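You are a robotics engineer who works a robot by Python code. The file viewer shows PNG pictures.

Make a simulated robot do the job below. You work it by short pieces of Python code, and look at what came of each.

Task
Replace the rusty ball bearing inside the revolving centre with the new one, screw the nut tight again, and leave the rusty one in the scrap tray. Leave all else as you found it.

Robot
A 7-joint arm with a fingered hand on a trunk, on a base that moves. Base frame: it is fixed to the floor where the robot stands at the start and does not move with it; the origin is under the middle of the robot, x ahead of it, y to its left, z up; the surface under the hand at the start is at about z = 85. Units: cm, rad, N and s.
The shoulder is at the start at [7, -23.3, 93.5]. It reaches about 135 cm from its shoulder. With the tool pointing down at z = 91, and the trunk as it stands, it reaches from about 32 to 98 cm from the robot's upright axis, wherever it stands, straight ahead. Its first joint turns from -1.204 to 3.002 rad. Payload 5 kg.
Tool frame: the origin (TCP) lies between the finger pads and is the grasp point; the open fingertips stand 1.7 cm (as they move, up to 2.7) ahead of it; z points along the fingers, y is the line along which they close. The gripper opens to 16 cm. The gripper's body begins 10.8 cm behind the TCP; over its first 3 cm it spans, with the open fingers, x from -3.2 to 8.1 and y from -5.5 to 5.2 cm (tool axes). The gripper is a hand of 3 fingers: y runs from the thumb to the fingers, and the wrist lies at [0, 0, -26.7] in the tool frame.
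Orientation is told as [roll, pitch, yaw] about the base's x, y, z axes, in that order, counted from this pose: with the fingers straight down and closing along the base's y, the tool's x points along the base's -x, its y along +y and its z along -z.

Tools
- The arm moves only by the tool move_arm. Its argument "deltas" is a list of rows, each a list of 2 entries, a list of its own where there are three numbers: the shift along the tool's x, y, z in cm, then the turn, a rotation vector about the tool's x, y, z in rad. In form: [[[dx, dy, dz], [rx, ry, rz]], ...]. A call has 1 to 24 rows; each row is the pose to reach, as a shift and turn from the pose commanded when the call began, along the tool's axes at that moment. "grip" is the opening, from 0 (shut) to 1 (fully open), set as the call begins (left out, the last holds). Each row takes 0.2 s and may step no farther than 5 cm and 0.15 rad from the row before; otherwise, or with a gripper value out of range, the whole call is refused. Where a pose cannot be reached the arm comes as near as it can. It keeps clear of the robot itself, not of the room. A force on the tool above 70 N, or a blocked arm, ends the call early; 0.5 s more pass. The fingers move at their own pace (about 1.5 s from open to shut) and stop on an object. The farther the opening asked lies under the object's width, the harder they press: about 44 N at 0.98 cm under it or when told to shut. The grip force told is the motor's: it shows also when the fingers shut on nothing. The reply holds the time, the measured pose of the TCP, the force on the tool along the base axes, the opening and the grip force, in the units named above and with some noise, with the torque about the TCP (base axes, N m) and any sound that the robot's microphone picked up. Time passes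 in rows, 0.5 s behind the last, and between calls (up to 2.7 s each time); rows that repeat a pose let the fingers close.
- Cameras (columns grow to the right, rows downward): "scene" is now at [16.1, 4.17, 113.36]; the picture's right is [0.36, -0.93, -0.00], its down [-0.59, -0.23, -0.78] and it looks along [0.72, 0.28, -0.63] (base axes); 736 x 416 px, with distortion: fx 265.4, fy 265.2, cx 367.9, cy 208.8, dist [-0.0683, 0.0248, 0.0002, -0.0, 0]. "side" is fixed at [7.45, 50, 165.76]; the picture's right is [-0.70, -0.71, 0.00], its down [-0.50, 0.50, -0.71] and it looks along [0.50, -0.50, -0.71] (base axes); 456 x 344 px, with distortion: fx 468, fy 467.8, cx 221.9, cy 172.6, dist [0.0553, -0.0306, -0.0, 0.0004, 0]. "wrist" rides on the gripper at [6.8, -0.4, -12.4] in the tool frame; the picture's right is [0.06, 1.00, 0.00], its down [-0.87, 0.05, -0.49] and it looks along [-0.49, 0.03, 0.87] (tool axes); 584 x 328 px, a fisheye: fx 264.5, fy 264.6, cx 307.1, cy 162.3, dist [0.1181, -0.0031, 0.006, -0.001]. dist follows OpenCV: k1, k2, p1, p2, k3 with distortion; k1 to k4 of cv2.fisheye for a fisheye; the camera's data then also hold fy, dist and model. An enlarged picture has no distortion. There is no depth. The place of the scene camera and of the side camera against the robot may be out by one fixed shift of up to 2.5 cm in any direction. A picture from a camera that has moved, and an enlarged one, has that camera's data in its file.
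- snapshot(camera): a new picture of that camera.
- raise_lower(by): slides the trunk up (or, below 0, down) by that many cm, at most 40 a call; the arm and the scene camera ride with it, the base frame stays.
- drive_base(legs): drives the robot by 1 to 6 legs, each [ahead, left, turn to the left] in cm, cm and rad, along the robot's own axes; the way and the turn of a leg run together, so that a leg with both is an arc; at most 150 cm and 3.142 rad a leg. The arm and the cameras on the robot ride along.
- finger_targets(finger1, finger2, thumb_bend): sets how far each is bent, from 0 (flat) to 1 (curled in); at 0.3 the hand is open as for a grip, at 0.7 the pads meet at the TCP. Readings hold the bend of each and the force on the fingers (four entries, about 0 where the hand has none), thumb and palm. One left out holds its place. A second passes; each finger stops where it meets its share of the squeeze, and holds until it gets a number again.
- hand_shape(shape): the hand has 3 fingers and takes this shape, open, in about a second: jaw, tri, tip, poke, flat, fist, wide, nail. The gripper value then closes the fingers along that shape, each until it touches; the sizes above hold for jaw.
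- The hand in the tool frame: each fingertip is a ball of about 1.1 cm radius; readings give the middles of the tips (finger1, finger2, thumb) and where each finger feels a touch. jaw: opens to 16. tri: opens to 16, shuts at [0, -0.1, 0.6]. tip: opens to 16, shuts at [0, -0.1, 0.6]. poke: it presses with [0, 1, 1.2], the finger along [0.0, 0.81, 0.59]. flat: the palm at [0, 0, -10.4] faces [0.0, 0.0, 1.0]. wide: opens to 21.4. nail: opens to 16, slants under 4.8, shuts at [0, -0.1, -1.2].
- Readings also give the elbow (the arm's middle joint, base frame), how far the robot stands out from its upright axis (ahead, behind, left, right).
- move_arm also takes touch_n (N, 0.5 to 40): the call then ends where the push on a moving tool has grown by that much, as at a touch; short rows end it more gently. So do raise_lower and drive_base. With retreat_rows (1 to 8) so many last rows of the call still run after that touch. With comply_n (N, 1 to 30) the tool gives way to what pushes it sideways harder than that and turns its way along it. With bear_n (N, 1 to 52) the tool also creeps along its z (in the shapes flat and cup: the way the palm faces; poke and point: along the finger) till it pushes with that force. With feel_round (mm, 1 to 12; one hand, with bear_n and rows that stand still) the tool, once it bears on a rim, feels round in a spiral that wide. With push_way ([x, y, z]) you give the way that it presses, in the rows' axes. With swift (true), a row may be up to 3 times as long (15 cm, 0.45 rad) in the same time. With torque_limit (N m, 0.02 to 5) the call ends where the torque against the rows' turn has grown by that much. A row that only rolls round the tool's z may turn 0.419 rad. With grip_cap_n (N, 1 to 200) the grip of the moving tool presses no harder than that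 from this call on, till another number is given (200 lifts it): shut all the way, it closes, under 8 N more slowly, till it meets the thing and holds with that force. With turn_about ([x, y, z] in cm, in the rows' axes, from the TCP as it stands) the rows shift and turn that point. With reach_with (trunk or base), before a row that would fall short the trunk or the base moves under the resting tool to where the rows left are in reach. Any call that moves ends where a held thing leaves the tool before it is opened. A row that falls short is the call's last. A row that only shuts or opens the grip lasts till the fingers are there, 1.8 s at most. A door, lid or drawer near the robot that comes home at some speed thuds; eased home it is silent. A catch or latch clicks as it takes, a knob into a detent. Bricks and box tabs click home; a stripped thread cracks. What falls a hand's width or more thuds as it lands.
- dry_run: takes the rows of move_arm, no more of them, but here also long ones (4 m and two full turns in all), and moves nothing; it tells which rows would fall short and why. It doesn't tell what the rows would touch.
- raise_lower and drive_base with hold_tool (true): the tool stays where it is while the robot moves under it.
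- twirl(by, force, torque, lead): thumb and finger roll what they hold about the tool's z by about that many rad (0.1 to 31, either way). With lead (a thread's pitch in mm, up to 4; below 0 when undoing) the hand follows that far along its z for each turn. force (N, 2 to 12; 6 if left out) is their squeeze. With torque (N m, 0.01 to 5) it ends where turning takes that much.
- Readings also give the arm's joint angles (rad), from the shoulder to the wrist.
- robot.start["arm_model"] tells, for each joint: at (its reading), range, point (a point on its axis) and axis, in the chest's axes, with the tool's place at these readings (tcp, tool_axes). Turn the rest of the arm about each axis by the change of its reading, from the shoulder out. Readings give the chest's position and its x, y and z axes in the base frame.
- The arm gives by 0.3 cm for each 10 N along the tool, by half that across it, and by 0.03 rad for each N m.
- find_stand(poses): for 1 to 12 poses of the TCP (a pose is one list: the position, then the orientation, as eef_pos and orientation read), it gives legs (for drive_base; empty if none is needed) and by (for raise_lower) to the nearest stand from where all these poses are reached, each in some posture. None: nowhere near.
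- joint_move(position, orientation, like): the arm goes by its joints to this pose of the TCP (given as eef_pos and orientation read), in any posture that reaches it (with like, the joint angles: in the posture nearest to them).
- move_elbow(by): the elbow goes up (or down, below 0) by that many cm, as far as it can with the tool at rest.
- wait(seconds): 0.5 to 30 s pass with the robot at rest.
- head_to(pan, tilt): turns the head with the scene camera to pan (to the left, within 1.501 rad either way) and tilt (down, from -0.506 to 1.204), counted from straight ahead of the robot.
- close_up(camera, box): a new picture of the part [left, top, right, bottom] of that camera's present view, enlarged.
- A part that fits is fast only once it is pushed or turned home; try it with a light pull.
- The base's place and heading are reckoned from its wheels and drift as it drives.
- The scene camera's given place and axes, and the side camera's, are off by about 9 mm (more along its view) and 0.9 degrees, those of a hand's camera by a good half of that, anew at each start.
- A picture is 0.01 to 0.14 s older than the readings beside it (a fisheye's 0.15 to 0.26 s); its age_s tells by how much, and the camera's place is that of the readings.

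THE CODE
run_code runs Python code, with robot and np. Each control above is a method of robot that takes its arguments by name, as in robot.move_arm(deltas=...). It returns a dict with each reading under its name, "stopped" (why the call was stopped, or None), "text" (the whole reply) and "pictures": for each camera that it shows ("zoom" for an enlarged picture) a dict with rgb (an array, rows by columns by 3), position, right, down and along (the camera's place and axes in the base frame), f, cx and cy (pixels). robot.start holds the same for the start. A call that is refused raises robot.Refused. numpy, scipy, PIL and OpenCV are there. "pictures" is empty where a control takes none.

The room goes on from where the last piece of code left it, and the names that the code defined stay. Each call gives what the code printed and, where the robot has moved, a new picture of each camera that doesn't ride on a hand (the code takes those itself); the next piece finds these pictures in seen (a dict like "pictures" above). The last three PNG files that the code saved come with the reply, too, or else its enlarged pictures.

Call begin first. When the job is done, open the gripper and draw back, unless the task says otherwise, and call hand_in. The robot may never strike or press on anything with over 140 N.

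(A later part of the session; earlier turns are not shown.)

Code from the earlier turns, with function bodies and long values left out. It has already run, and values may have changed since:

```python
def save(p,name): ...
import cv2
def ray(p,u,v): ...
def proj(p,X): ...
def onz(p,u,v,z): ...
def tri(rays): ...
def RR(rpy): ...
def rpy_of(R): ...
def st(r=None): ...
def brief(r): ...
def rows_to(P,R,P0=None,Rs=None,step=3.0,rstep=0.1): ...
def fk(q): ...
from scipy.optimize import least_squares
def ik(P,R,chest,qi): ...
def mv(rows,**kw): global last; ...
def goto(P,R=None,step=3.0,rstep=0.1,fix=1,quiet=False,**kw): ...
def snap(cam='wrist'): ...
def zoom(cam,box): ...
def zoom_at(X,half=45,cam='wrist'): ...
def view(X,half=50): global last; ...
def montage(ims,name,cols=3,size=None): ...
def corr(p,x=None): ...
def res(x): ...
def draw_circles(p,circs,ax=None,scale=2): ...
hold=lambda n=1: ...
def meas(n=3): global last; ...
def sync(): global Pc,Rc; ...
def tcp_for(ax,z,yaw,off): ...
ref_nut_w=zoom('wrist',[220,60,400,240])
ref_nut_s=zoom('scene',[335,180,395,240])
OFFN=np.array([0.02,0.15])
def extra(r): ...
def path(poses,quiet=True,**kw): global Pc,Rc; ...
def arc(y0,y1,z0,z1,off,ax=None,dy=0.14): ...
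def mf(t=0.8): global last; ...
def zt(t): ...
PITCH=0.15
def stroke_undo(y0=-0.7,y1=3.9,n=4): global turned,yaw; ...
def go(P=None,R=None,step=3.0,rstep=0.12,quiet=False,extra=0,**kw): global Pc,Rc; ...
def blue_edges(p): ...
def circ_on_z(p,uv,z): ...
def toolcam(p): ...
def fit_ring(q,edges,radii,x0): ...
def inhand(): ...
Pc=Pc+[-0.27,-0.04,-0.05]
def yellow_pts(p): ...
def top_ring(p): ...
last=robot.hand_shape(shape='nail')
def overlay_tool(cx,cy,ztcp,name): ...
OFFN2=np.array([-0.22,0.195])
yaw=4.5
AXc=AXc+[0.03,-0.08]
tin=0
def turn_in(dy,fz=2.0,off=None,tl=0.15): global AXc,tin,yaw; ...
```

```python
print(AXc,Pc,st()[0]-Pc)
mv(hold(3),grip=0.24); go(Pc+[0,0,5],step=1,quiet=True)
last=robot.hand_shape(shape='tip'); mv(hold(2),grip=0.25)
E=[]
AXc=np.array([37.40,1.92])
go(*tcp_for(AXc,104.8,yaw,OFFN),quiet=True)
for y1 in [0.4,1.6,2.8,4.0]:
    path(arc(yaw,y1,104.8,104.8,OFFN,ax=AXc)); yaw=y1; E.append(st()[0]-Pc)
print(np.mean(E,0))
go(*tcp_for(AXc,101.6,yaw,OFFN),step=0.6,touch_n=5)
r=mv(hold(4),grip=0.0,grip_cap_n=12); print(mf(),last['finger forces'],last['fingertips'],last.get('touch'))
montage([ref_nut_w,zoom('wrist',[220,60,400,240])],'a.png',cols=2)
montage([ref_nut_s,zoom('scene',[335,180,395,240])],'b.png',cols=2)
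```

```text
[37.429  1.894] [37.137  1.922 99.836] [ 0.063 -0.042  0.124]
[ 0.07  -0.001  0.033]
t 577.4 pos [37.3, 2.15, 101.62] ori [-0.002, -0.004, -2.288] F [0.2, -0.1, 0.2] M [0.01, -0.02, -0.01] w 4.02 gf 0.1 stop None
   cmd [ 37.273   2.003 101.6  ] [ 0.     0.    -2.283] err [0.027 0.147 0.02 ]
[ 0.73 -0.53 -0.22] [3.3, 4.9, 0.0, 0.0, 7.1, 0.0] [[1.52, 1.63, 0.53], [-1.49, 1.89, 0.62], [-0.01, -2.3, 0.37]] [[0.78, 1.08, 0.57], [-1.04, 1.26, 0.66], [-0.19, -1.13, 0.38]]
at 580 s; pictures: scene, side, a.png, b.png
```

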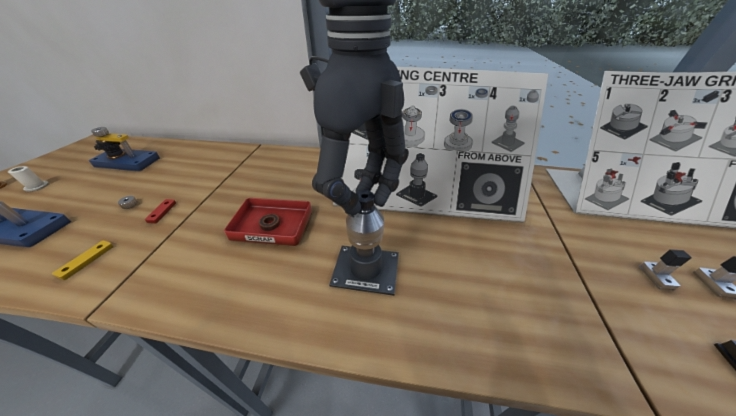

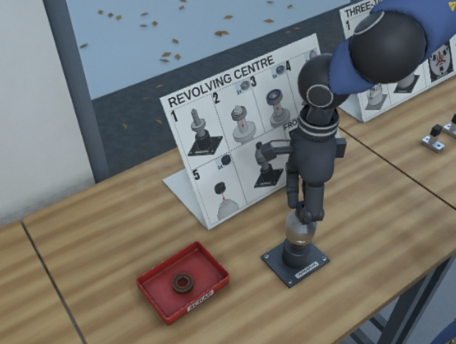

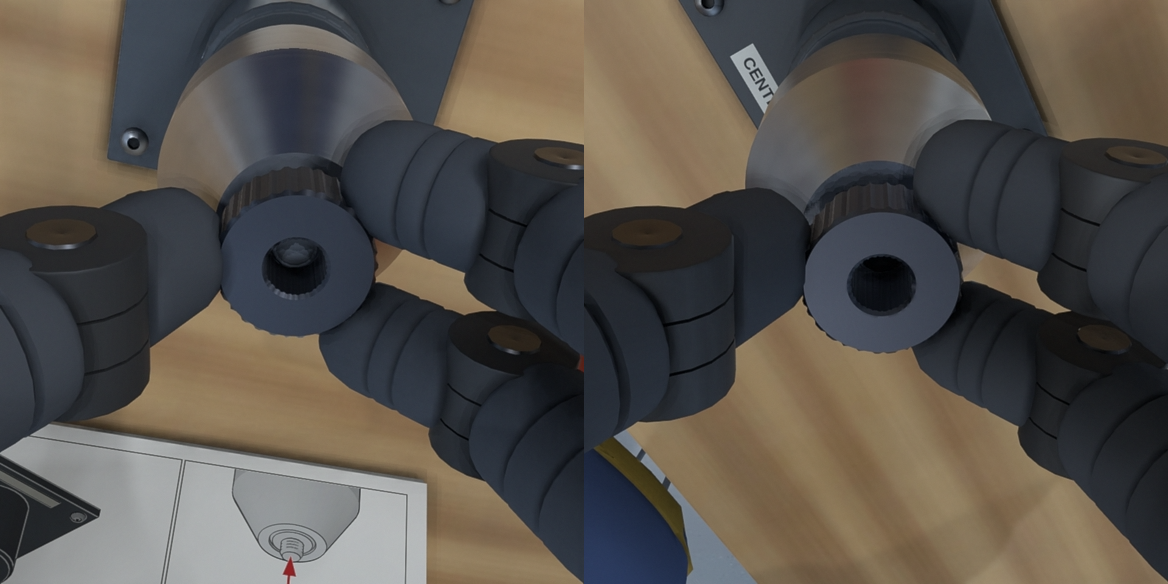

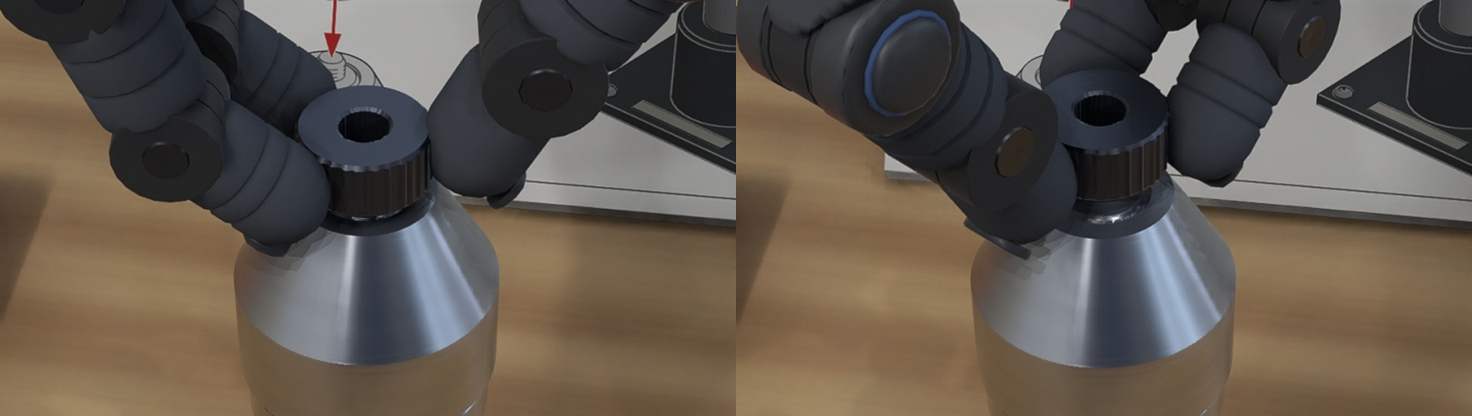

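```python
def regrip(y1=4.0,cap=12,z=None):
    global yaw
    mv(hold(2),grip=0.25)
    path(arc(yaw,y1,Pc[2],Pc[2] if z is None else z,OFFN,ax=AXc)); yaw=y1
    r=mv(hold(4),grip=0.0,grip_cap_n=cap); print(' grip',mf(),last['finger forces'],last['fingertips'])
def run_stroke():
    for i in range(6):
        r=turn_in(0.78,fz=0.7,off=OFFN,tl=0.13)
        if r['stopped'] or last['moment'][2]>0.11: return False
    return True
ok=run_stroke()
for k in range(2):
    if not ok: break
    regrip(); ok=run_stroke()
montage([ref_nut_w,zoom('wrist',[220,60,400,240])],'a.png',cols=2)
montage([ref_nut_s,zoom('scene',[335,180,395,240])],'b.png',cols=2)
```

```text
3.22 6.1 101.58 [ 37.44   2.04 101.45] [ 4.07 -1.07 -0.19] [-0.05, -0.03, 0.01] [7.3, 6.6, 0.1, 0.1, 9.9, 0.1] []
2.44 6.88 101.54 [ 37.69   1.92 101.45] [ 1.09 -4.99  0.21] [-0.04, 0.0, 0.03] [8.1, 7.8, 0.0, 0.0, 9.8, 0.0] []
1.66 7.66 101.5 [ 37.63   1.75 101.47] [-2.34 -5.97  0.31] [-0.08, 0.04, 0.06] [8.7, 7.6, 0.0, 0.1, 9.1, 0.0] []
0.88 8.44 101.47 [ 37.66   1.64 101.39] [-4.21 -4.53 -0.46] [0.03, 0.07, 0.05] [8.0, 7.2, 0.0, 0.1, 10.7, 0.0] []
0.1 9.22 101.42 [ 37.22   1.75 101.36] [-4.06  0.56  0.27] [-0.01, 0.02, 0.06] [7.0, 8.0, 0.1, 0.0, 10.4, 0.0] []
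-0.68 10.0 101.39 [ 37.33   1.76 101.38] [-4.67  4.7   0.53] [0.03, 0.06, 0.05] [8.5, 7.0, 0.0, 0.0, 10.2, 0.0] []
 grip [0.16 0.64 0.18] [5.9, 4.2, 0.0, 0.0, 10.7, 0.1] [[1.49, 1.84, 0.79], [-1.53, 1.74, 0.61], [0.03, -2.14, 0.48]]
3.22 10.78 101.36 [ 37.32   1.99 101.21] [-0.41  0.84  0.01] [-0.05, -0.02, 0.03] [7.8, 5.3, 0.0, 0.0, 12.5, 0.0] []
2.44 11.56 101.32 [ 37.44   2.05 101.34] [ 1.6   3.71 -0.34] [0.02, -0.04, 0.01] [7.3, 5.1, 0.0, 0.0, 13.5, 0.1] []
1.66 12.34 101.27 [ 37.59   1.99 101.29] [1.24 0.12 0.59] [0.0, -0.02, -0.01] [6.2, 5.0, 0.0, 0.0, 9.8, 0.0] []
0.88 13.12 101.25 [ 37.55   1.88 101.18] [ 4.95 -0.5  -0.28] [0.0, 0.0, 0.05] [6.5, 6.1, 0.1, 0.1, 13.5, 0.0] []
0.1 13.9 101.2 [ 37.5    1.64 101.22] [ 3.54 -3.77  0.01] [-0.04, 0.02, 0.02] [6.6, 6.1, 0.0, 0.1, 14.0, 0.0] []
-0.68 14.68 101.17 [ 37.45   1.69 101.25] [ 1.65 -3.91  0.29] [-0.04, 0.0, 0.0] [7.0, 6.8, 0.0, 0.0, 13.5, 0.1] []
 grip [ 0.9  -0.61 -0.13] [6.1, 4.2, 0.0, 0.0, 9.1, 0.0] [[1.51, 1.59, 0.66], [-1.53, 1.68, 0.6], [-0.01, -2.3, 0.53]]
3.22 15.46 101.13 [ 37.53   1.88 101.18] [-0.13 -3.94 -0.28] [-0.05, 0.02, 0.06] [9.2, 5.9, 0.0, 0.1, 9.3, 0.0] []
2.44 16.24 101.09 [ 37.53   1.89 101.14] [-4.5  -1.67  0.24] [-0.05, 0.04, 0.04] [9.3, 7.3, 0.0, 0.1, 9.6, 0.0] []
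1.66 17.02 101.05 [ 37.52   1.84 101.15] [-4.23  3.74  0.69] [0.0, 0.05, -0.01] [7.9, 8.2, 0.0, 0.1, 9.7, 0.0] []
0.88 17.8 101.04 [ 37.56   1.81 101.12] [-1.14  3.86 -0.11] [0.05, 0.05, 0.03] [8.6, 8.0, 0.0, 0.1, 9.4, 0.0] []
0.1 18.58 100.99 [ 37.39   1.74 101.19] [-1.63  4.44  2.18] [0.11, 0.16, 0.05] [14.5, 8.5, 0.1, 0.1, 9.4, 0.1] []
-0.68 19.36 101.02 [ 37.38   1.78 101.19] [ 3.1   2.44 -0.03] [0.07, -0.03, 0.01] [9.5, 7.7, 0.0, 0.0, 9.0, 0.0] []
at 655 s; pictures: scene, side, a.png, b.png
```

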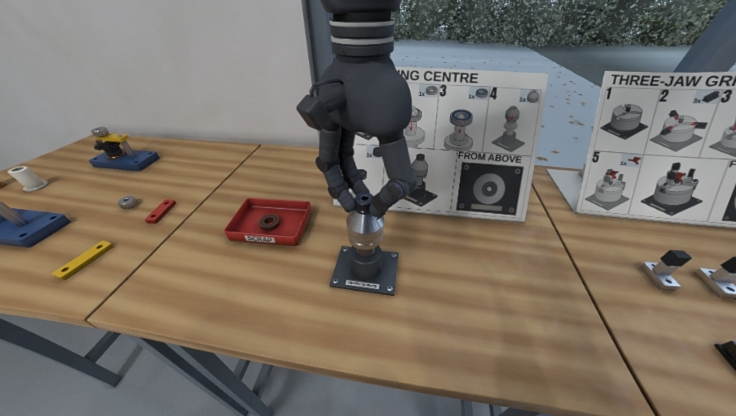

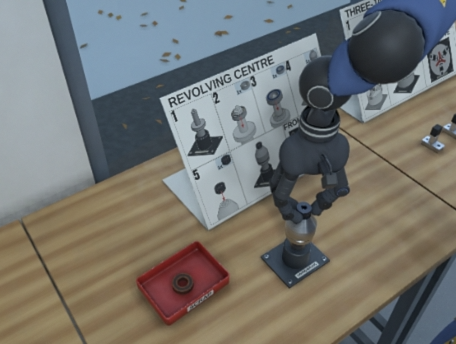

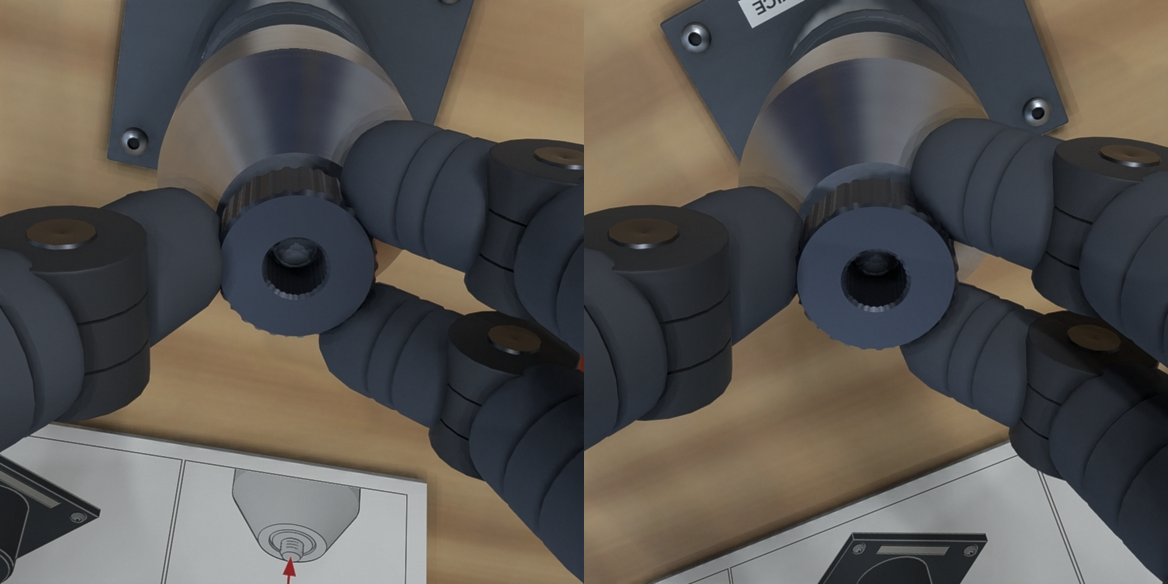

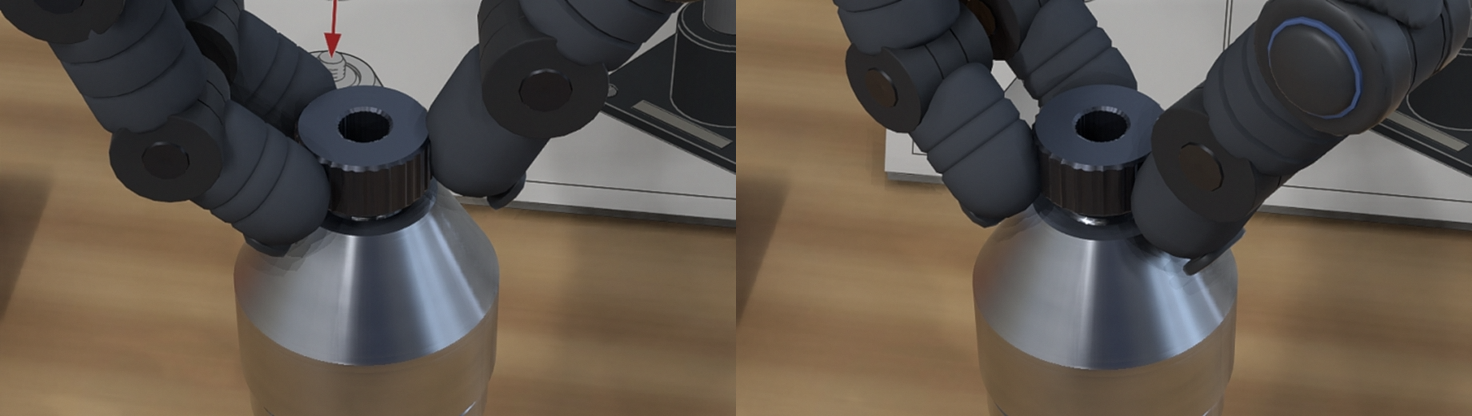

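```python
AXc=np.array([37.38,1.91])
regrip(cap=14,z=101.25)
for i in range(12):
    r=turn_in(0.39,fz=0.0,off=OFFN,tl=0.13)
    if r['stopped'] or last['moment'][2]>0.11: break
brief(last)
montage([ref_nut_w,zoom('wrist',[220,60,400,240])],'a.png',cols=2)
montage([ref_nut_s,zoom('scene',[335,180,395,240])],'b.png',cols=2)
```

```text
grip [-1.68  0.29 -0.12] [3.8, 4.2, 0.1, 0.0, 9.8, 0.0] [[1.52, 1.82, 0.65], [-1.57, 2.0, 0.65], [-0.02, -2.16, 0.45]]
3.61 19.75 101.24 [ 37.36   2.11 101.2 ] [-0.4   1.98 -0.2 ] [0.04, -0.01, 0.04] [5.2, 4.7, 0.0, 0.0, 9.8, 0.0] []
3.22 20.14 101.23 [ 37.52   2.2  101.24] [4.1  0.41 0.06] [-0.01, -0.05, 0.02] [9.2, 6.0, 0.0, 0.0, 12.6, 0.0] []
2.83 20.53 101.22 [ 37.56   2.12 101.18] [2.22 0.06 0.14] [-0.05, -0.04, 0.02] [6.8, 5.0, 0.1, 0.0, 10.0, 0.1] []
2.44 20.92 101.21 [ 37.67   2.09 101.16] [ 2.38 -0.8   0.26] [-0.03, -0.03, 0.01] [7.3, 5.0, 0.1, 0.0, 10.7, 0.0] []
2.05 21.31 101.21 [ 37.67   2.03 101.19] [ 3.54 -1.84 -0.17] [0.01, -0.03, 0.03] [9.1, 5.9, 0.0, 0.0, 13.4, 0.0] []
1.66 21.7 101.2 [ 37.87   1.88 101.06] [ 0.27 -4.73  0.03] [-0.05, 0.02, 0.06] [10.7, 6.0, 0.0, 0.0, 12.6, 0.0] []
1.27 22.09 101.19 [ 37.69   1.7  101.01] [-3.71 -4.84  3.39] [-0.05, 0.07, 0.06] [12.2, 6.6, 0.0, 0.0, 11.8, 0.0] []
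0.88 22.48 101.24 [ 37.7    1.64 101.12] [-0.81 -4.86  0.38] [-0.01, 0.0, 0.03] [9.8, 5.9, 0.0, 0.0, 13.9, 0.0] []
0.49 22.87 101.24 [ 37.6    1.67 101.13] [-1.51 -4.03  0.11] [-0.04, -0.03, 0.07] [9.2, 6.1, 0.1, 0.0, 13.7, 0.0] []
0.1 23.26 101.24 [ 37.5    1.53 101.09] [-5.18 -4.48 -0.18] [-0.05, 0.04, 0.03] [10.1, 5.1, 0.1, 0.0, 14.6, 0.1] []
-0.29 23.65 101.22 [ 37.4    1.48 101.17] [-6.18  0.14  0.22] [0.0, 0.08, 0.02] [10.7, 5.3, 0.1, 0.0, 13.1, 0.0] []
-0.68 24.04 101.22 [ 37.26   1.6  101.13] [-5.6   0.92 -0.07] [0.04, 0.02, 0.03] [10.3, 5.3, 0.1, 0.0, 13.9, 0.0] []
t 692.8 pos [37.26, 1.6, 101.13] ori [0.001, 0.005, -0.681] F [-5.9, 0.6, 0.5] M [0.02, 0.01, 0.04] w 1.63 gf 14.5 stop None
at 693 s; pictures: scene, side, a.png, b.png
```

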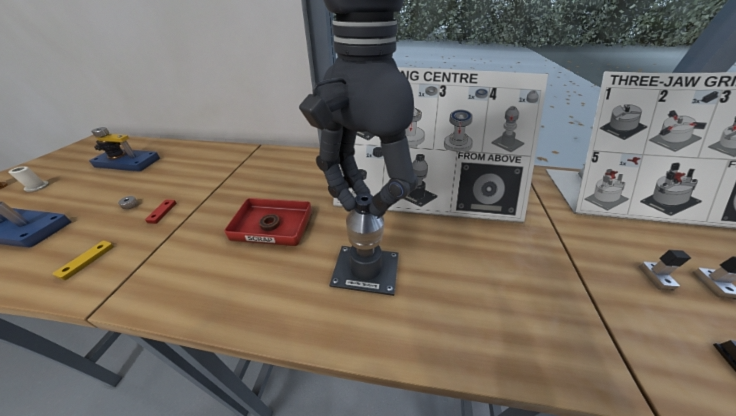

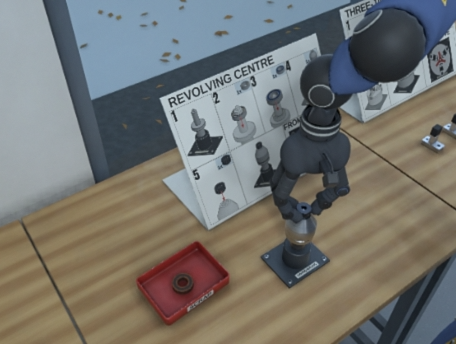

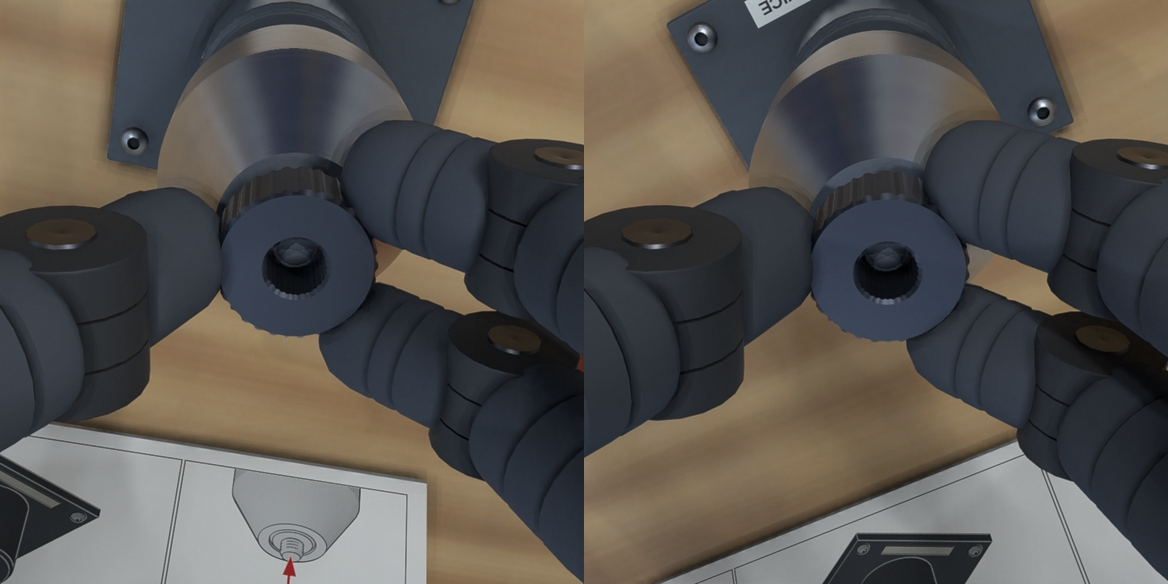

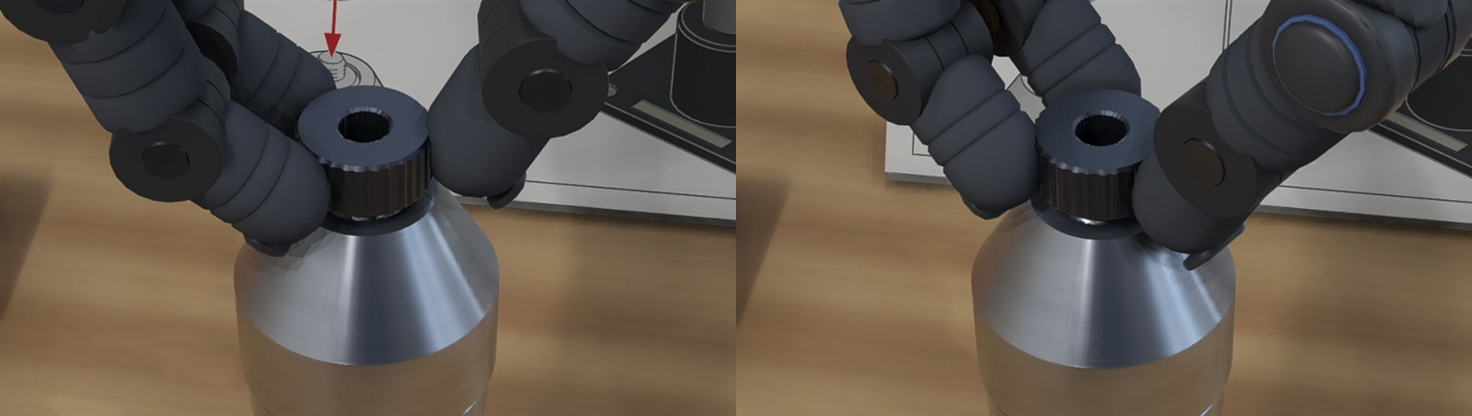

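```python
AXc=np.array([37.39,1.91])
regrip(y1=3.6,cap=20,z=101.25)
for i in range(20):
    r=turn_in(0.2,fz=0.0,off=OFFN,tl=0.2)
    if r['stopped'] or last['moment'][2]>0.12: break
brief(last)
montage([ref_nut_w,zoom('wrist',[220,60,400,240])],'a.png',cols=2)
montage([ref_nut_s,zoom('scene',[335,180,395,240])],'b.png',cols=2)
```

```text
grip [-2.24 -0.74  0.09] [8.7, 8.0, 0.0, 0.0, 16.2, 0.0] [[1.53, 1.84, 0.59], [-1.49, 1.77, 0.52], [0.05, -2.05, 0.39]]
3.4 24.24 101.25 [ 37.4    2.12 101.14] [-3.69 -0.6   0.23] [-0.03, 0.01, 0.01] [8.8, 8.6, 0.0, 0.1, 16.6, 0.0] []
3.2 24.44 101.25 [ 37.45   2.13 101.14] [-4.57  0.69 -0.37] [-0.07, 0.01, 0.02] [9.4, 9.1, 0.1, 0.0, 17.2, 0.0] []
3.0 24.64 101.23 [ 37.44   2.14 101.16] [-0.98  0.44 -2.36] [-0.03, 0.0, 0.01] [9.7, 8.0, 0.0, 0.1, 16.1, 0.1] []
2.8 24.84 101.17 [ 37.47   2.14 101.14] [ 0.36  0.57 -0.5 ] [-0.06, 0.04, 0.0] [10.5, 8.3, 0.0, 0.1, 16.2, 0.0] []
2.6 25.04 101.15 [ 37.56   2.1  101.07] [-0.14  0.08 -0.28] [-0.02, 0.03, 0.03] [11.1, 8.3, 0.1, 0.0, 16.7, 0.0] []
2.4 25.24 101.13 [ 37.57   2.08 101.07] [ 3.9  -0.4  -0.06] [0.0, 0.02, 0.17] [13.5, 7.2, 0.0, 0.0, 18.6, 0.1] []
t 716.7 pos [37.59, 2.08, 101.08] ori [0.002, -0.003, 2.402] F [0.8, 0.7, 1.2] M [0.0, 0.08, 0.18] w 1.86 gf 19.8 stop None
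at 717 s; pictures: scene, side, a.png, b.png
```

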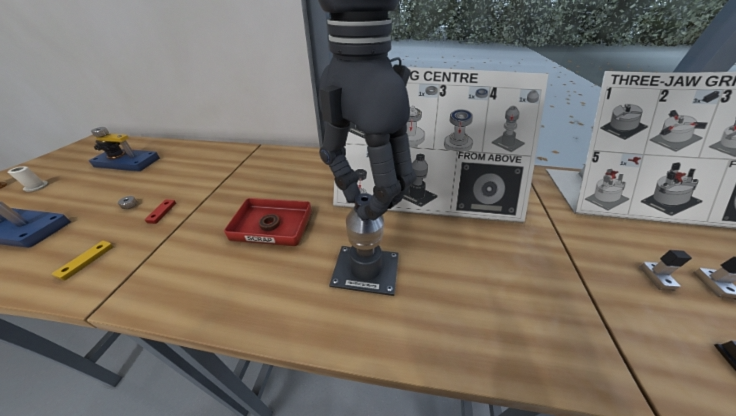

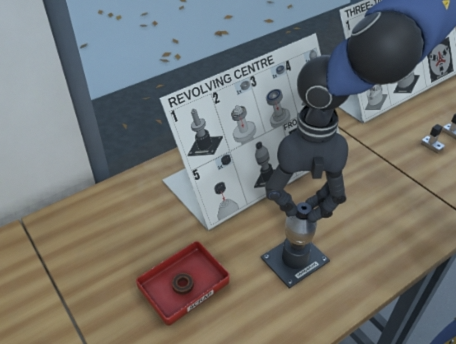

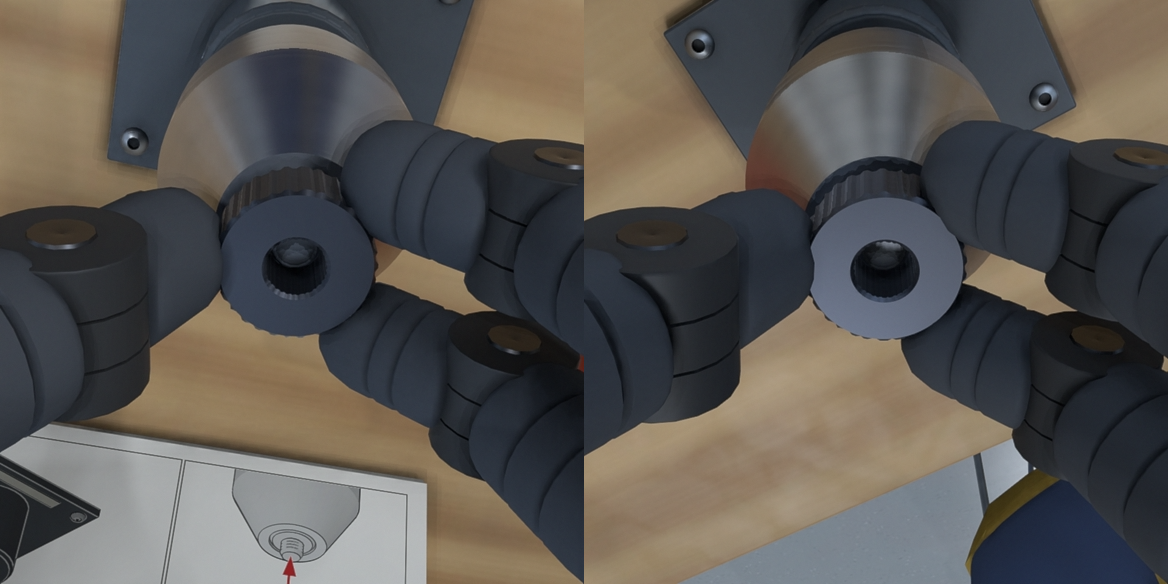

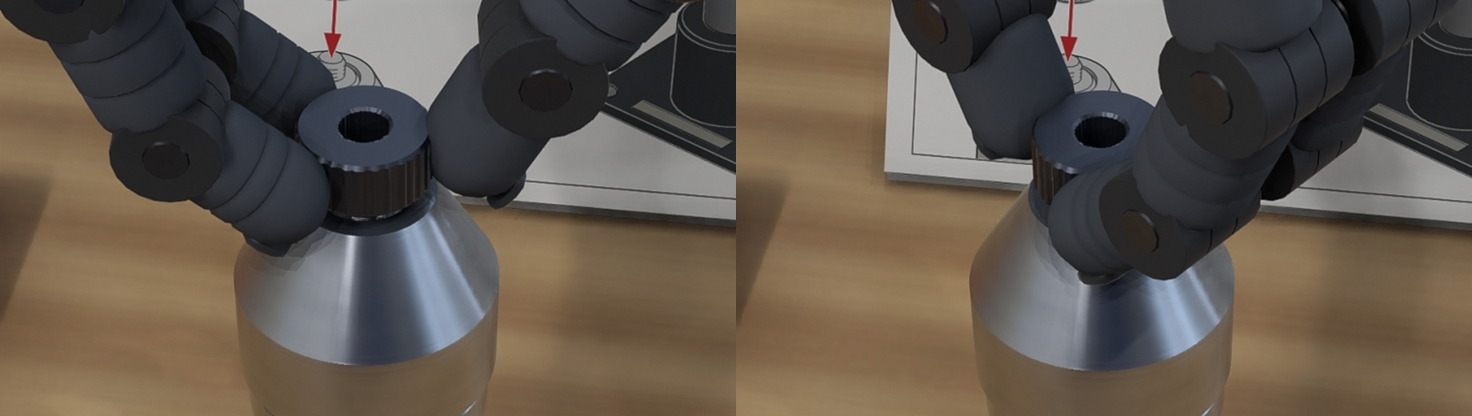

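```python
r=mv(hold(3),grip=0.0,grip_cap_n=35); brief(r)
def torque(n=4):
    global last
    T=[]
    for i in range(n):
        last=robot.wait(seconds=0.5); T.append(last['moment'][2])
    return np.mean(T)
for i in range(14):
    yaw-=0.04; tin+=0.04
    r=go(*tcp_for(AXc,Pc[2],yaw,OFFN),quiet=True); T=torque(2)
    print(round(yaw,2),r['orientation'],last['mean force'],r['moment'],round(T,3),last['finger forces'],r['stopped'],extra(r))
    if T>0.42 or r['stopped'] or extra(r): break
montage([ref_nut_w,zoom('wrist',[220,60,400,240])],'a.png',cols=2)
```

```text
t 717.6 pos [37.6, 2.09, 101.06] ori [0.003, -0.003, 2.402] F [1.3, 1.5, 0.0] M [-0.07, 0.07, 0.18] w 1.82 gf 34.8 stop None
2.36 [0.001, 0.001, 2.364] [-0.09, -0.35, -0.09] [-0.07, 0.1, 0.21] 0.22 [20.1, 16.9, 0.1, 0.0, 30.2, 0.0] None []
2.32 [0.005, -0.002, 2.329] [0.71, -0.27, 0.21] [-0.06, 0.11, 0.25] 0.225 [20.4, 16.7, 0.0, 0.0, 30.4, 0.0] None []
2.28 [0.005, 0.001, 2.29] [1.12, -3.33, -0.1] [-0.12, 0.11, 0.3] 0.27 [23.0, 16.5, 0.0, 0.0, 29.3, 0.0] None []
2.24 [0.003, -0.001, 2.251] [4.83, -4.11, -0.22] [-0.18, 0.04, 0.28] 0.28 [24.6, 14.6, 0.0, 0.0, 30.8, 0.0] None []
2.2 [0.002, 0.001, 2.212] [4.9, -4.57, 0.04] [-0.06, 0.12, 0.26] 0.305 [23.7, 15.6, 0.0, 0.0, 30.7, 0.1] None []
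2.16 [0.003, 0.007, 2.168] [4.96, -4.91, -0.33] [-0.08, 0.06, 0.28] 0.285 [26.5, 16.5, 0.1, 0.0, 30.7, 0.0] None []
2.12 [0.004, 0.002, 2.128] [4.34, -4.2, -0.03] [-0.01, 0.1, 0.18] 0.185 [23.0, 18.1, 0.0, 0.1, 29.0, 0.0] None []
2.08 [0.006, 0.001, 2.087] [5.31, -6.28, 0.18] [-0.03, 0.01, 0.23] 0.22 [22.7, 18.3, 0.1, 0.1, 29.3, 0.1] None []
2.04 [-0.002, 0.001, 2.046] [5.54, -9.19, 0.03] [-0.11, 0.03, 0.27] 0.29 [25.0, 18.0, 0.0, 0.0, 29.3, 0.0] None []
2.0 [0.002, 0.004, 2.009] [5.18, -8.87, 0.06] [-0.1, 0.03, 0.31] 0.31 [25.8, 18.5, 0.0, 0.0, 29.5, 0.1] None []
1.96 [0.003, -0.001, 1.971] [5.03, -8.82, 0.22] [-0.11, 0.0, 0.31] 0.305 [25.6, 18.3, 0.0, 0.1, 29.8, 0.1] None []
1.92 [0.004, 0.005, 1.933] [3.8, -8.84, 0.13] [-0.12, 0.01, 0.37] 0.36 [26.0, 19.0, 0.0, 0.0, 29.9, 0.1] None []
1.88 [0.003, 0.005, 1.891] [5.17, -8.95, -0.15] [-0.18, 0.01, 0.35] 0.36 [26.7, 19.6, 0.1, 0.0, 30.7, 0.0] None []
1.84 [0.006, 0.002, 1.846] [1.38, -9.22, -0.08] [-0.19, 0.03, 0.39] 0.355 [26.7, 20.9, 0.1, 0.0, 29.0, 0.0] None []
at 738 s; pictures: scene, side, a.png
```

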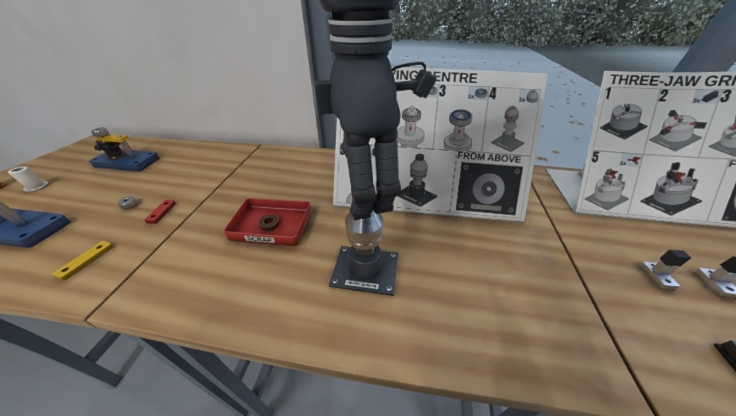

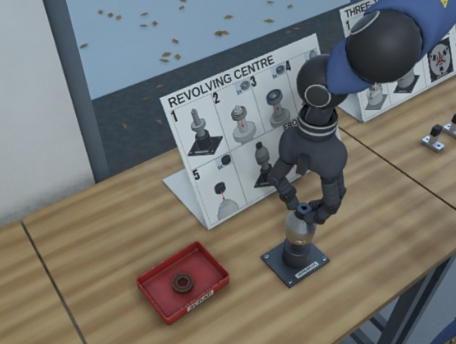

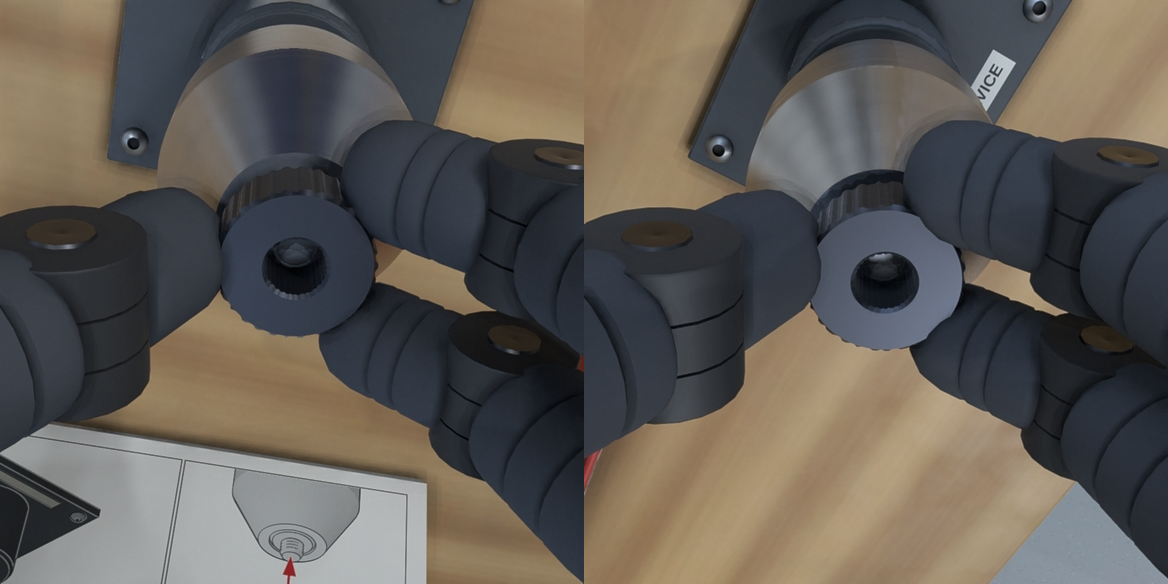

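```python
print(last['text'])
r=mv(hold(3),grip=0.28); print(extra(r))
path(arc(yaw,0.0,Pc[2],101.3,OFFN,ax=AXc)); yaw=0.0
mf(0.6)
z1=zoom('wrist',[265,100,355,190]); save(z1,'a.png'); P1=st()
montage([ref_nut_s,zoom('scene',[335,180,395,240])],'b.png',cols=2)
```

```text
time: 738.5
eef_pos: [37.67, 1.88, 101.18]
orientation: [0.006, 0.002, 1.846]
wrist_force: [1.1, -9.6, -0.6]
mean force: [1.38, -9.22, -0.08]
moment: [-0.18, 0.02, 0.36]
width: 1.81
grasp_force: 34.7
shape: tip
bend: [0.69, 0.66, 0.65]
finger forces: [26.7, 20.9, 0.1, 0.0, 29.0, 0.0]
fingertips: [[1.46, 1.39, 0.55], [-1.5, 1.73, 0.64], [-0.08, -2.06, 0.37]]
touch: [[0.94, 1.17, 0.85], [-1.08, 1.27, 0.61], [0.0, -1.05, 0.43]]
joint angles: [2.512, 0.389, -1.766, 2.262, -1.1, 0.773, 0.129]
elbow: [31.44, -41.04, 146.25]
trunk travel left (down, up): [-42.6, 51.4]
robot x, y, heading: [-8.15, 0.28, -0.003]
stands out: [53.1, 28.0, 28.0, 50.1]
chest position: [-7.24, -0.33, 103.57]
chest axes: [[1.0, 0.0002, -0.0034], [-0.0002, 1.0, 0.0035], [0.0034, -0.0035, 1.0]]
head pan, tilt: [0.0, 0.698]
[]
at 745 s; pictures: scene, side, a.png, b.png
```

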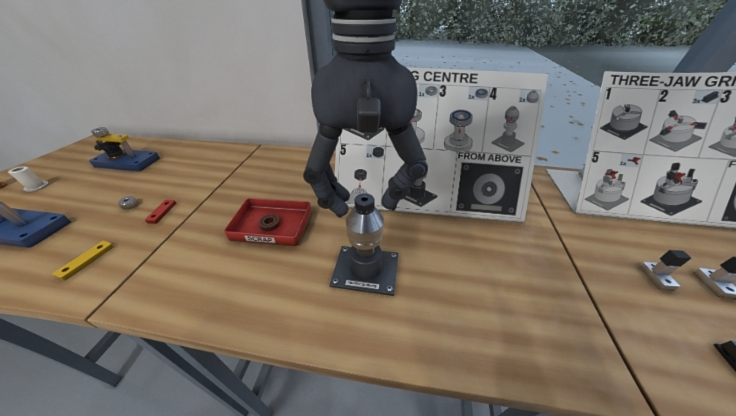

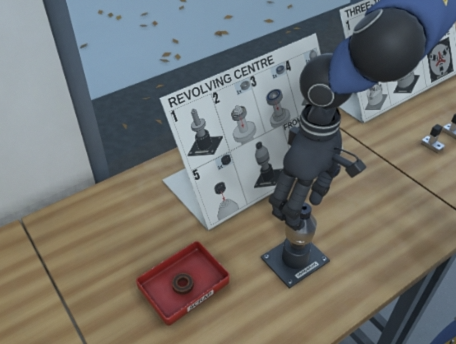

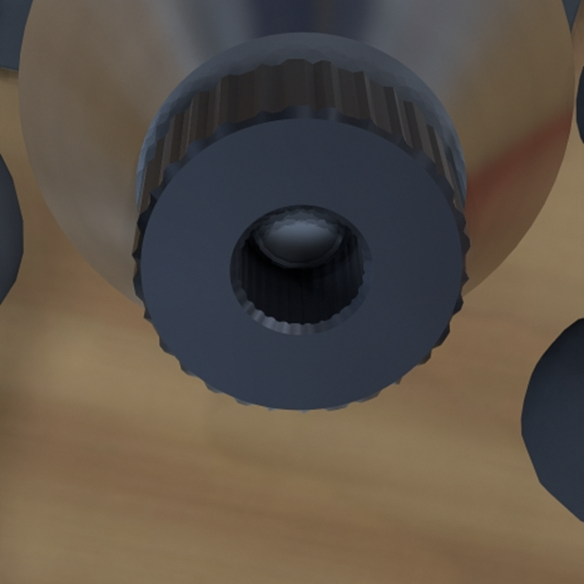

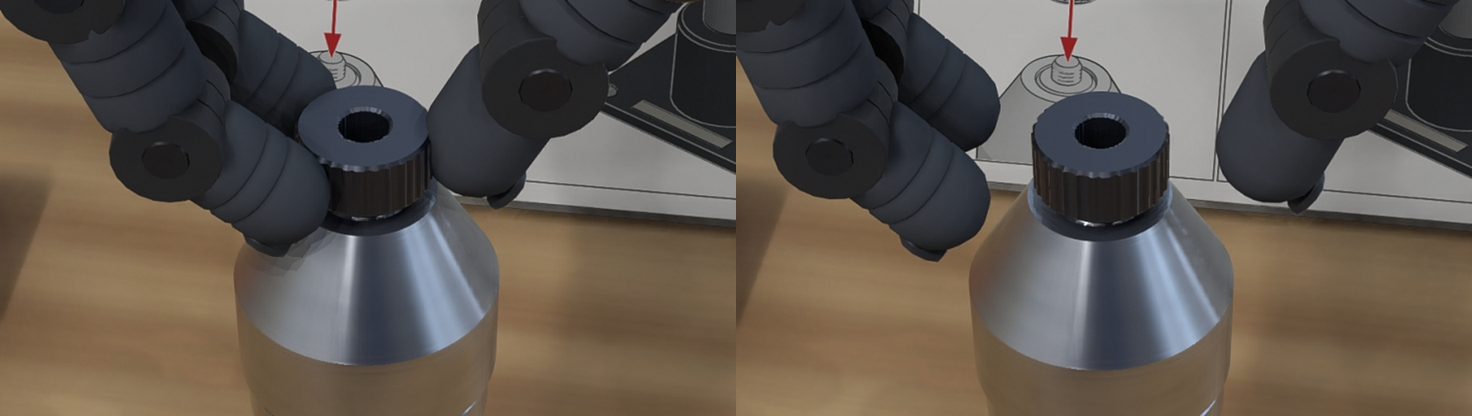

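```python
BOXN=[265,100,355,190]
def nut_centre(z,guess):
    # fit the far rim of the nut's top (against the lighter bench) with a circle in the tool frame
    q=toolcam(z); g=cv2.GaussianBlur(z['rgb'].astype(np.float32),(0,0),1.0); rb=g[...,0]-g[...,2]
    th=np.linspace(np.radians(135),np.radians(262),140); rs=np.linspace(1.05,1.7,131)
    pts=[];T=[]
    for t in th:
        X=np.c_[guess[0]+rs*np.cos(t),guess[1]+rs*np.sin(t),guess[2]+0*rs]; uv=proj(q,X).astype(np.float32)
        val=cv2.remap(rb,uv[:,:1],uv[:,1:],cv2.INTER_LINEAR)[:,0]
        k=np.argmax(val>25)
        if val.max()>35 and k>0: pts.append(X[k,:2])
    return np.array(pts)
def flute(z,guess=(0,0.15,0.3),N=None):
    p=nut_centre(z,guess)
    s=least_squares(lambda c:np.linalg.norm(p-c[:2],axis=1)-c[2],[guess[0],guess[1],1.35],loss='soft_l1',f_scale=0.02).x
    d=p-s[:2]; t=np.arctan2(d[:,1],d[:,0]); e=np.linalg.norm(d,axis=1)-s[2]; e=np.clip(e,-.04,.04)
    if N is None: return s,[(n,round(abs((e*np.exp(-1j*n*t)).mean()),4)) for n in range(24,36)]
    c=(e*np.exp(-1j*N*t)).mean(); return s,-np.angle(c)/N,abs(c)
print(flute(z1))
```

```text
(array([-0.003,  0.158,  1.424]), [(24, np.float64(0.001)), (25, np.float64(0.0011)), (26, np.float64(0.0028)), (27, np.float64(0.0035)), (28, np.float64(0.0028)), (29, np.float64(0.003)), (30, np.float64(0.0051)), (31, np.float64(0.0065)), (32, np.float64(0.0062)), (33, np.float64(0.0044)), (34, np.float64(0.0019)), (35, np.float64(0.0001))])
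at 745 s; pictures: none, as the robot has not moved
```

```python
AXc=np.array([37.40,1.91])
go(*tcp_for(AXc,101.15,0,OFFN),quiet=True)
r=mv(hold(5),grip=0.0,grip_cap_n=40); print(mf(),last['finger forces'],last['fingertips'],last.get('touch'))
ims=[zoom('wrist',BOXN)]; s0,ph0,a0=flute(ims[0],N=32); print(s0,ph0,a0)
prev=ph0; slip=0; y0=last['orientation'][2]; per=2*np.pi/32
for i in range(8):
    yaw-=0.04
    r=go(*tcp_for(AXc,Pc[2],yaw,OFFN),quiet=True); ex=extra(r)
    z=zoom('wrist',BOXN); ims.append(z)
    last=robot.wait(seconds=0.5); ex+=extra(last); T=(r['moment'][2]+last['moment'][2])/2
    s,ph,a=flute(z,N=32); slip+=(ph-prev+per/2)%per-per/2; prev=ph
    print(round(yaw,2),'T',round(T,3),last['mean force'],'hand',round(y0-r['orientation'][2],3),'phase',round(slip,3),'nut',round(y0-r['orientation'][2]+slip,3),round(a,4),s,ex)
    if T>0.45 or r['stopped'] or ex: break
montage([ims[0],ims[len(ims)//2],ims[-1]],'a.png',cols=3)
```

```text
[ 2.49 -3.59  0.12] [19.9, 18.2, 0.0, 0.0, 37.0, 0.0] [[1.49, 1.86, 0.59], [-1.53, 1.41, 0.61], [-0.02, -1.95, 0.36]] [[0.98, 1.3, 0.69], [-0.92, 1.15, 1.15], [0.18, -1.18, 0.37]]
[-0.021  0.218  1.358] -0.07612164562641038 0.005705518066684544
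-0.04 T 0.265 [2.74, -3.61, 0.19] hand 0.036 phase -0.002 nut 0.034 0.0048 [-0.037  0.215  1.344] []
-0.08 T 0.345 [0.33, -3.71, -0.12] hand 0.069 phase -0.037 nut 0.032 0.0038 [-0.066  0.212  1.333] []
-0.12 T 0.35 [2.4, -3.96, -0.37] hand 0.111 phase -0.065 nut 0.046 0.0034 [-0.077  0.207  1.327] []
-0.16 T 0.28 [-0.5, -4.05, -0.12] hand 0.153 phase -0.083 nut 0.07 0.0039 [-0.089  0.201  1.339] []
-0.2 T 0.23 [-2.61, -3.48, -0.04] hand 0.194 phase -0.149 nut 0.045 0.0025 [-0.158  0.189  1.337] []
-0.24 T 0.32 [-4.37, -3.87, 0.07] hand 0.237 phase -0.186 nut 0.051 0.0026 [-0.18   0.169  1.338] []
-0.28 T 0.34 [-4.15, -3.95, 0.06] hand 0.269 phase -0.204 nut 0.065 0.0026 [-0.192  0.169  1.342] []
-0.32 T 0.385 [-4.38, -1.1, -0.03] hand 0.311 phase -0.257 nut 0.054 0.0045 [-0.177  0.185  1.373] []
at 757 s; pictures: scene, side, a.png
```

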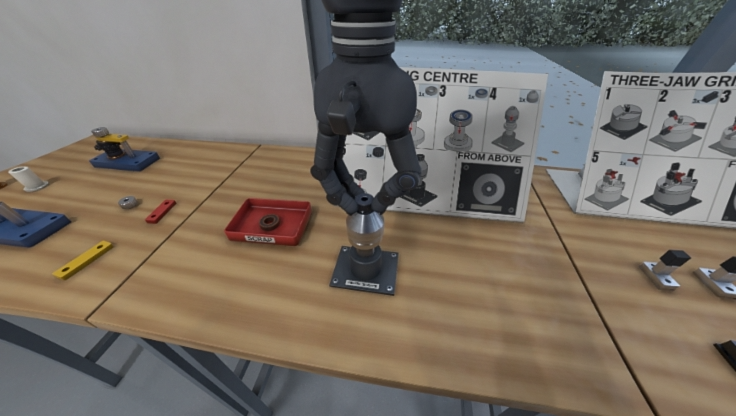

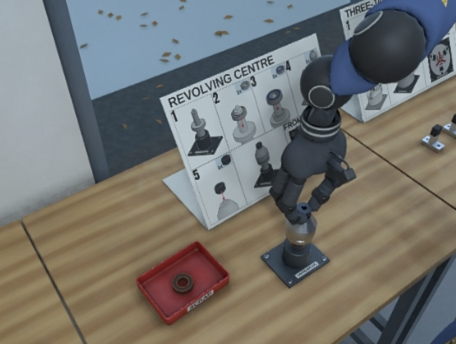

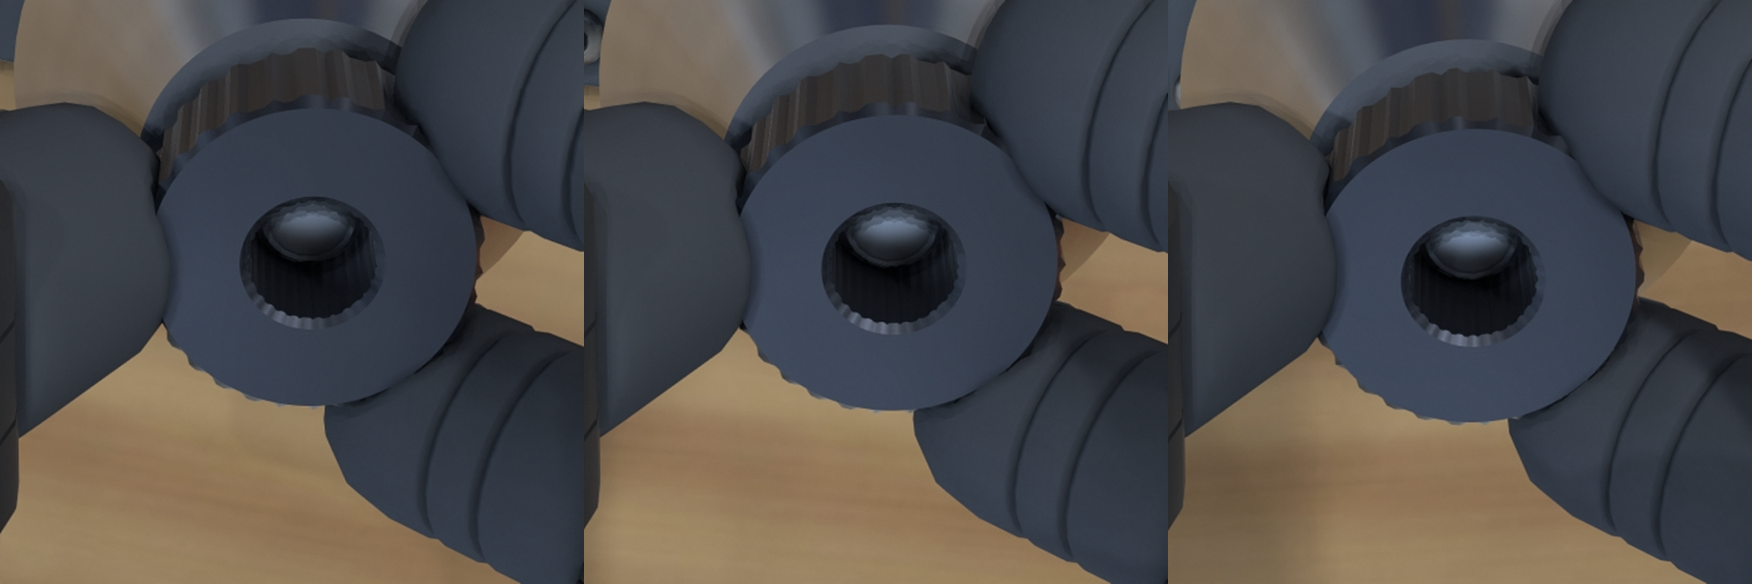

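```python
r=mv(hold(3),grip=0.28); print(extra(r))
path(arc(yaw,0.0,Pc[2],101.3,OFFN,ax=AXc)); yaw=0.0; mf(0.6)
z2=zoom('wrist',BOXN); o2=last['orientation'][2]
print('before',flute(z1,N=32),rpy_of(P1[1])[2],'\nafter',flute(z2,N=32),o2)
go(*tcp_for(AXc+[0.02,-0.03],101.15,0,OFFN),quiet=True)
r=mv(hold(5),grip=0.0,grip_cap_n=44); print(r['finger forces'],r['grasp_force'],r['wrist_force'])
for i in range(3):
    yaw-=0.05
    r=go(*tcp_for(AXc+[0.02,-0.03],Pc[2],yaw,OFFN),quiet=True); print(r['moment'],r['wrist_force'],r['stopped'],extra(r))
    if r['moment'][2]>0.48: break
r=mv(hold(3),grip=0.28); print(extra(r))
path(arc(yaw,0.0,Pc[2],101.3,OFFN,ax=AXc)); yaw=0.0; mf(0.6)
z3=zoom('wrist',BOXN); print('last',flute(z3,N=32),last['orientation'][2])
montage([z1,z2,z3],'a.png',cols=3)
```

```text
[]
before (array([-0.003,  0.158,  1.424]), np.float64(-0.09148469270592248), np.float64(0.006224474102313325)) -0.002 
after (array([0.108, 0.187, 1.409]), np.float64(-0.06386132418358334), np.float64(0.006579290989119019)) -0.007
[23.9, 18.7, 0.0, 0.0, 40.1, 0.0] 44.0 [2.4, -2.3, 0.5]
[0.32, 0.0, 0.26] [2.5, -3.6, 0.4] None []
[0.27, 0.01, 0.38] [-0.5, -5.0, 1.0] None []
[0.26, -0.06, 0.31] [0.2, -4.0, -0.2] None []
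[]
last (array([0.029, 0.114, 1.419]), np.float64(-0.0647407071342402), np.float64(0.0061536351430973935)) -0.002
at 768 s; pictures: scene, side, a.png
```

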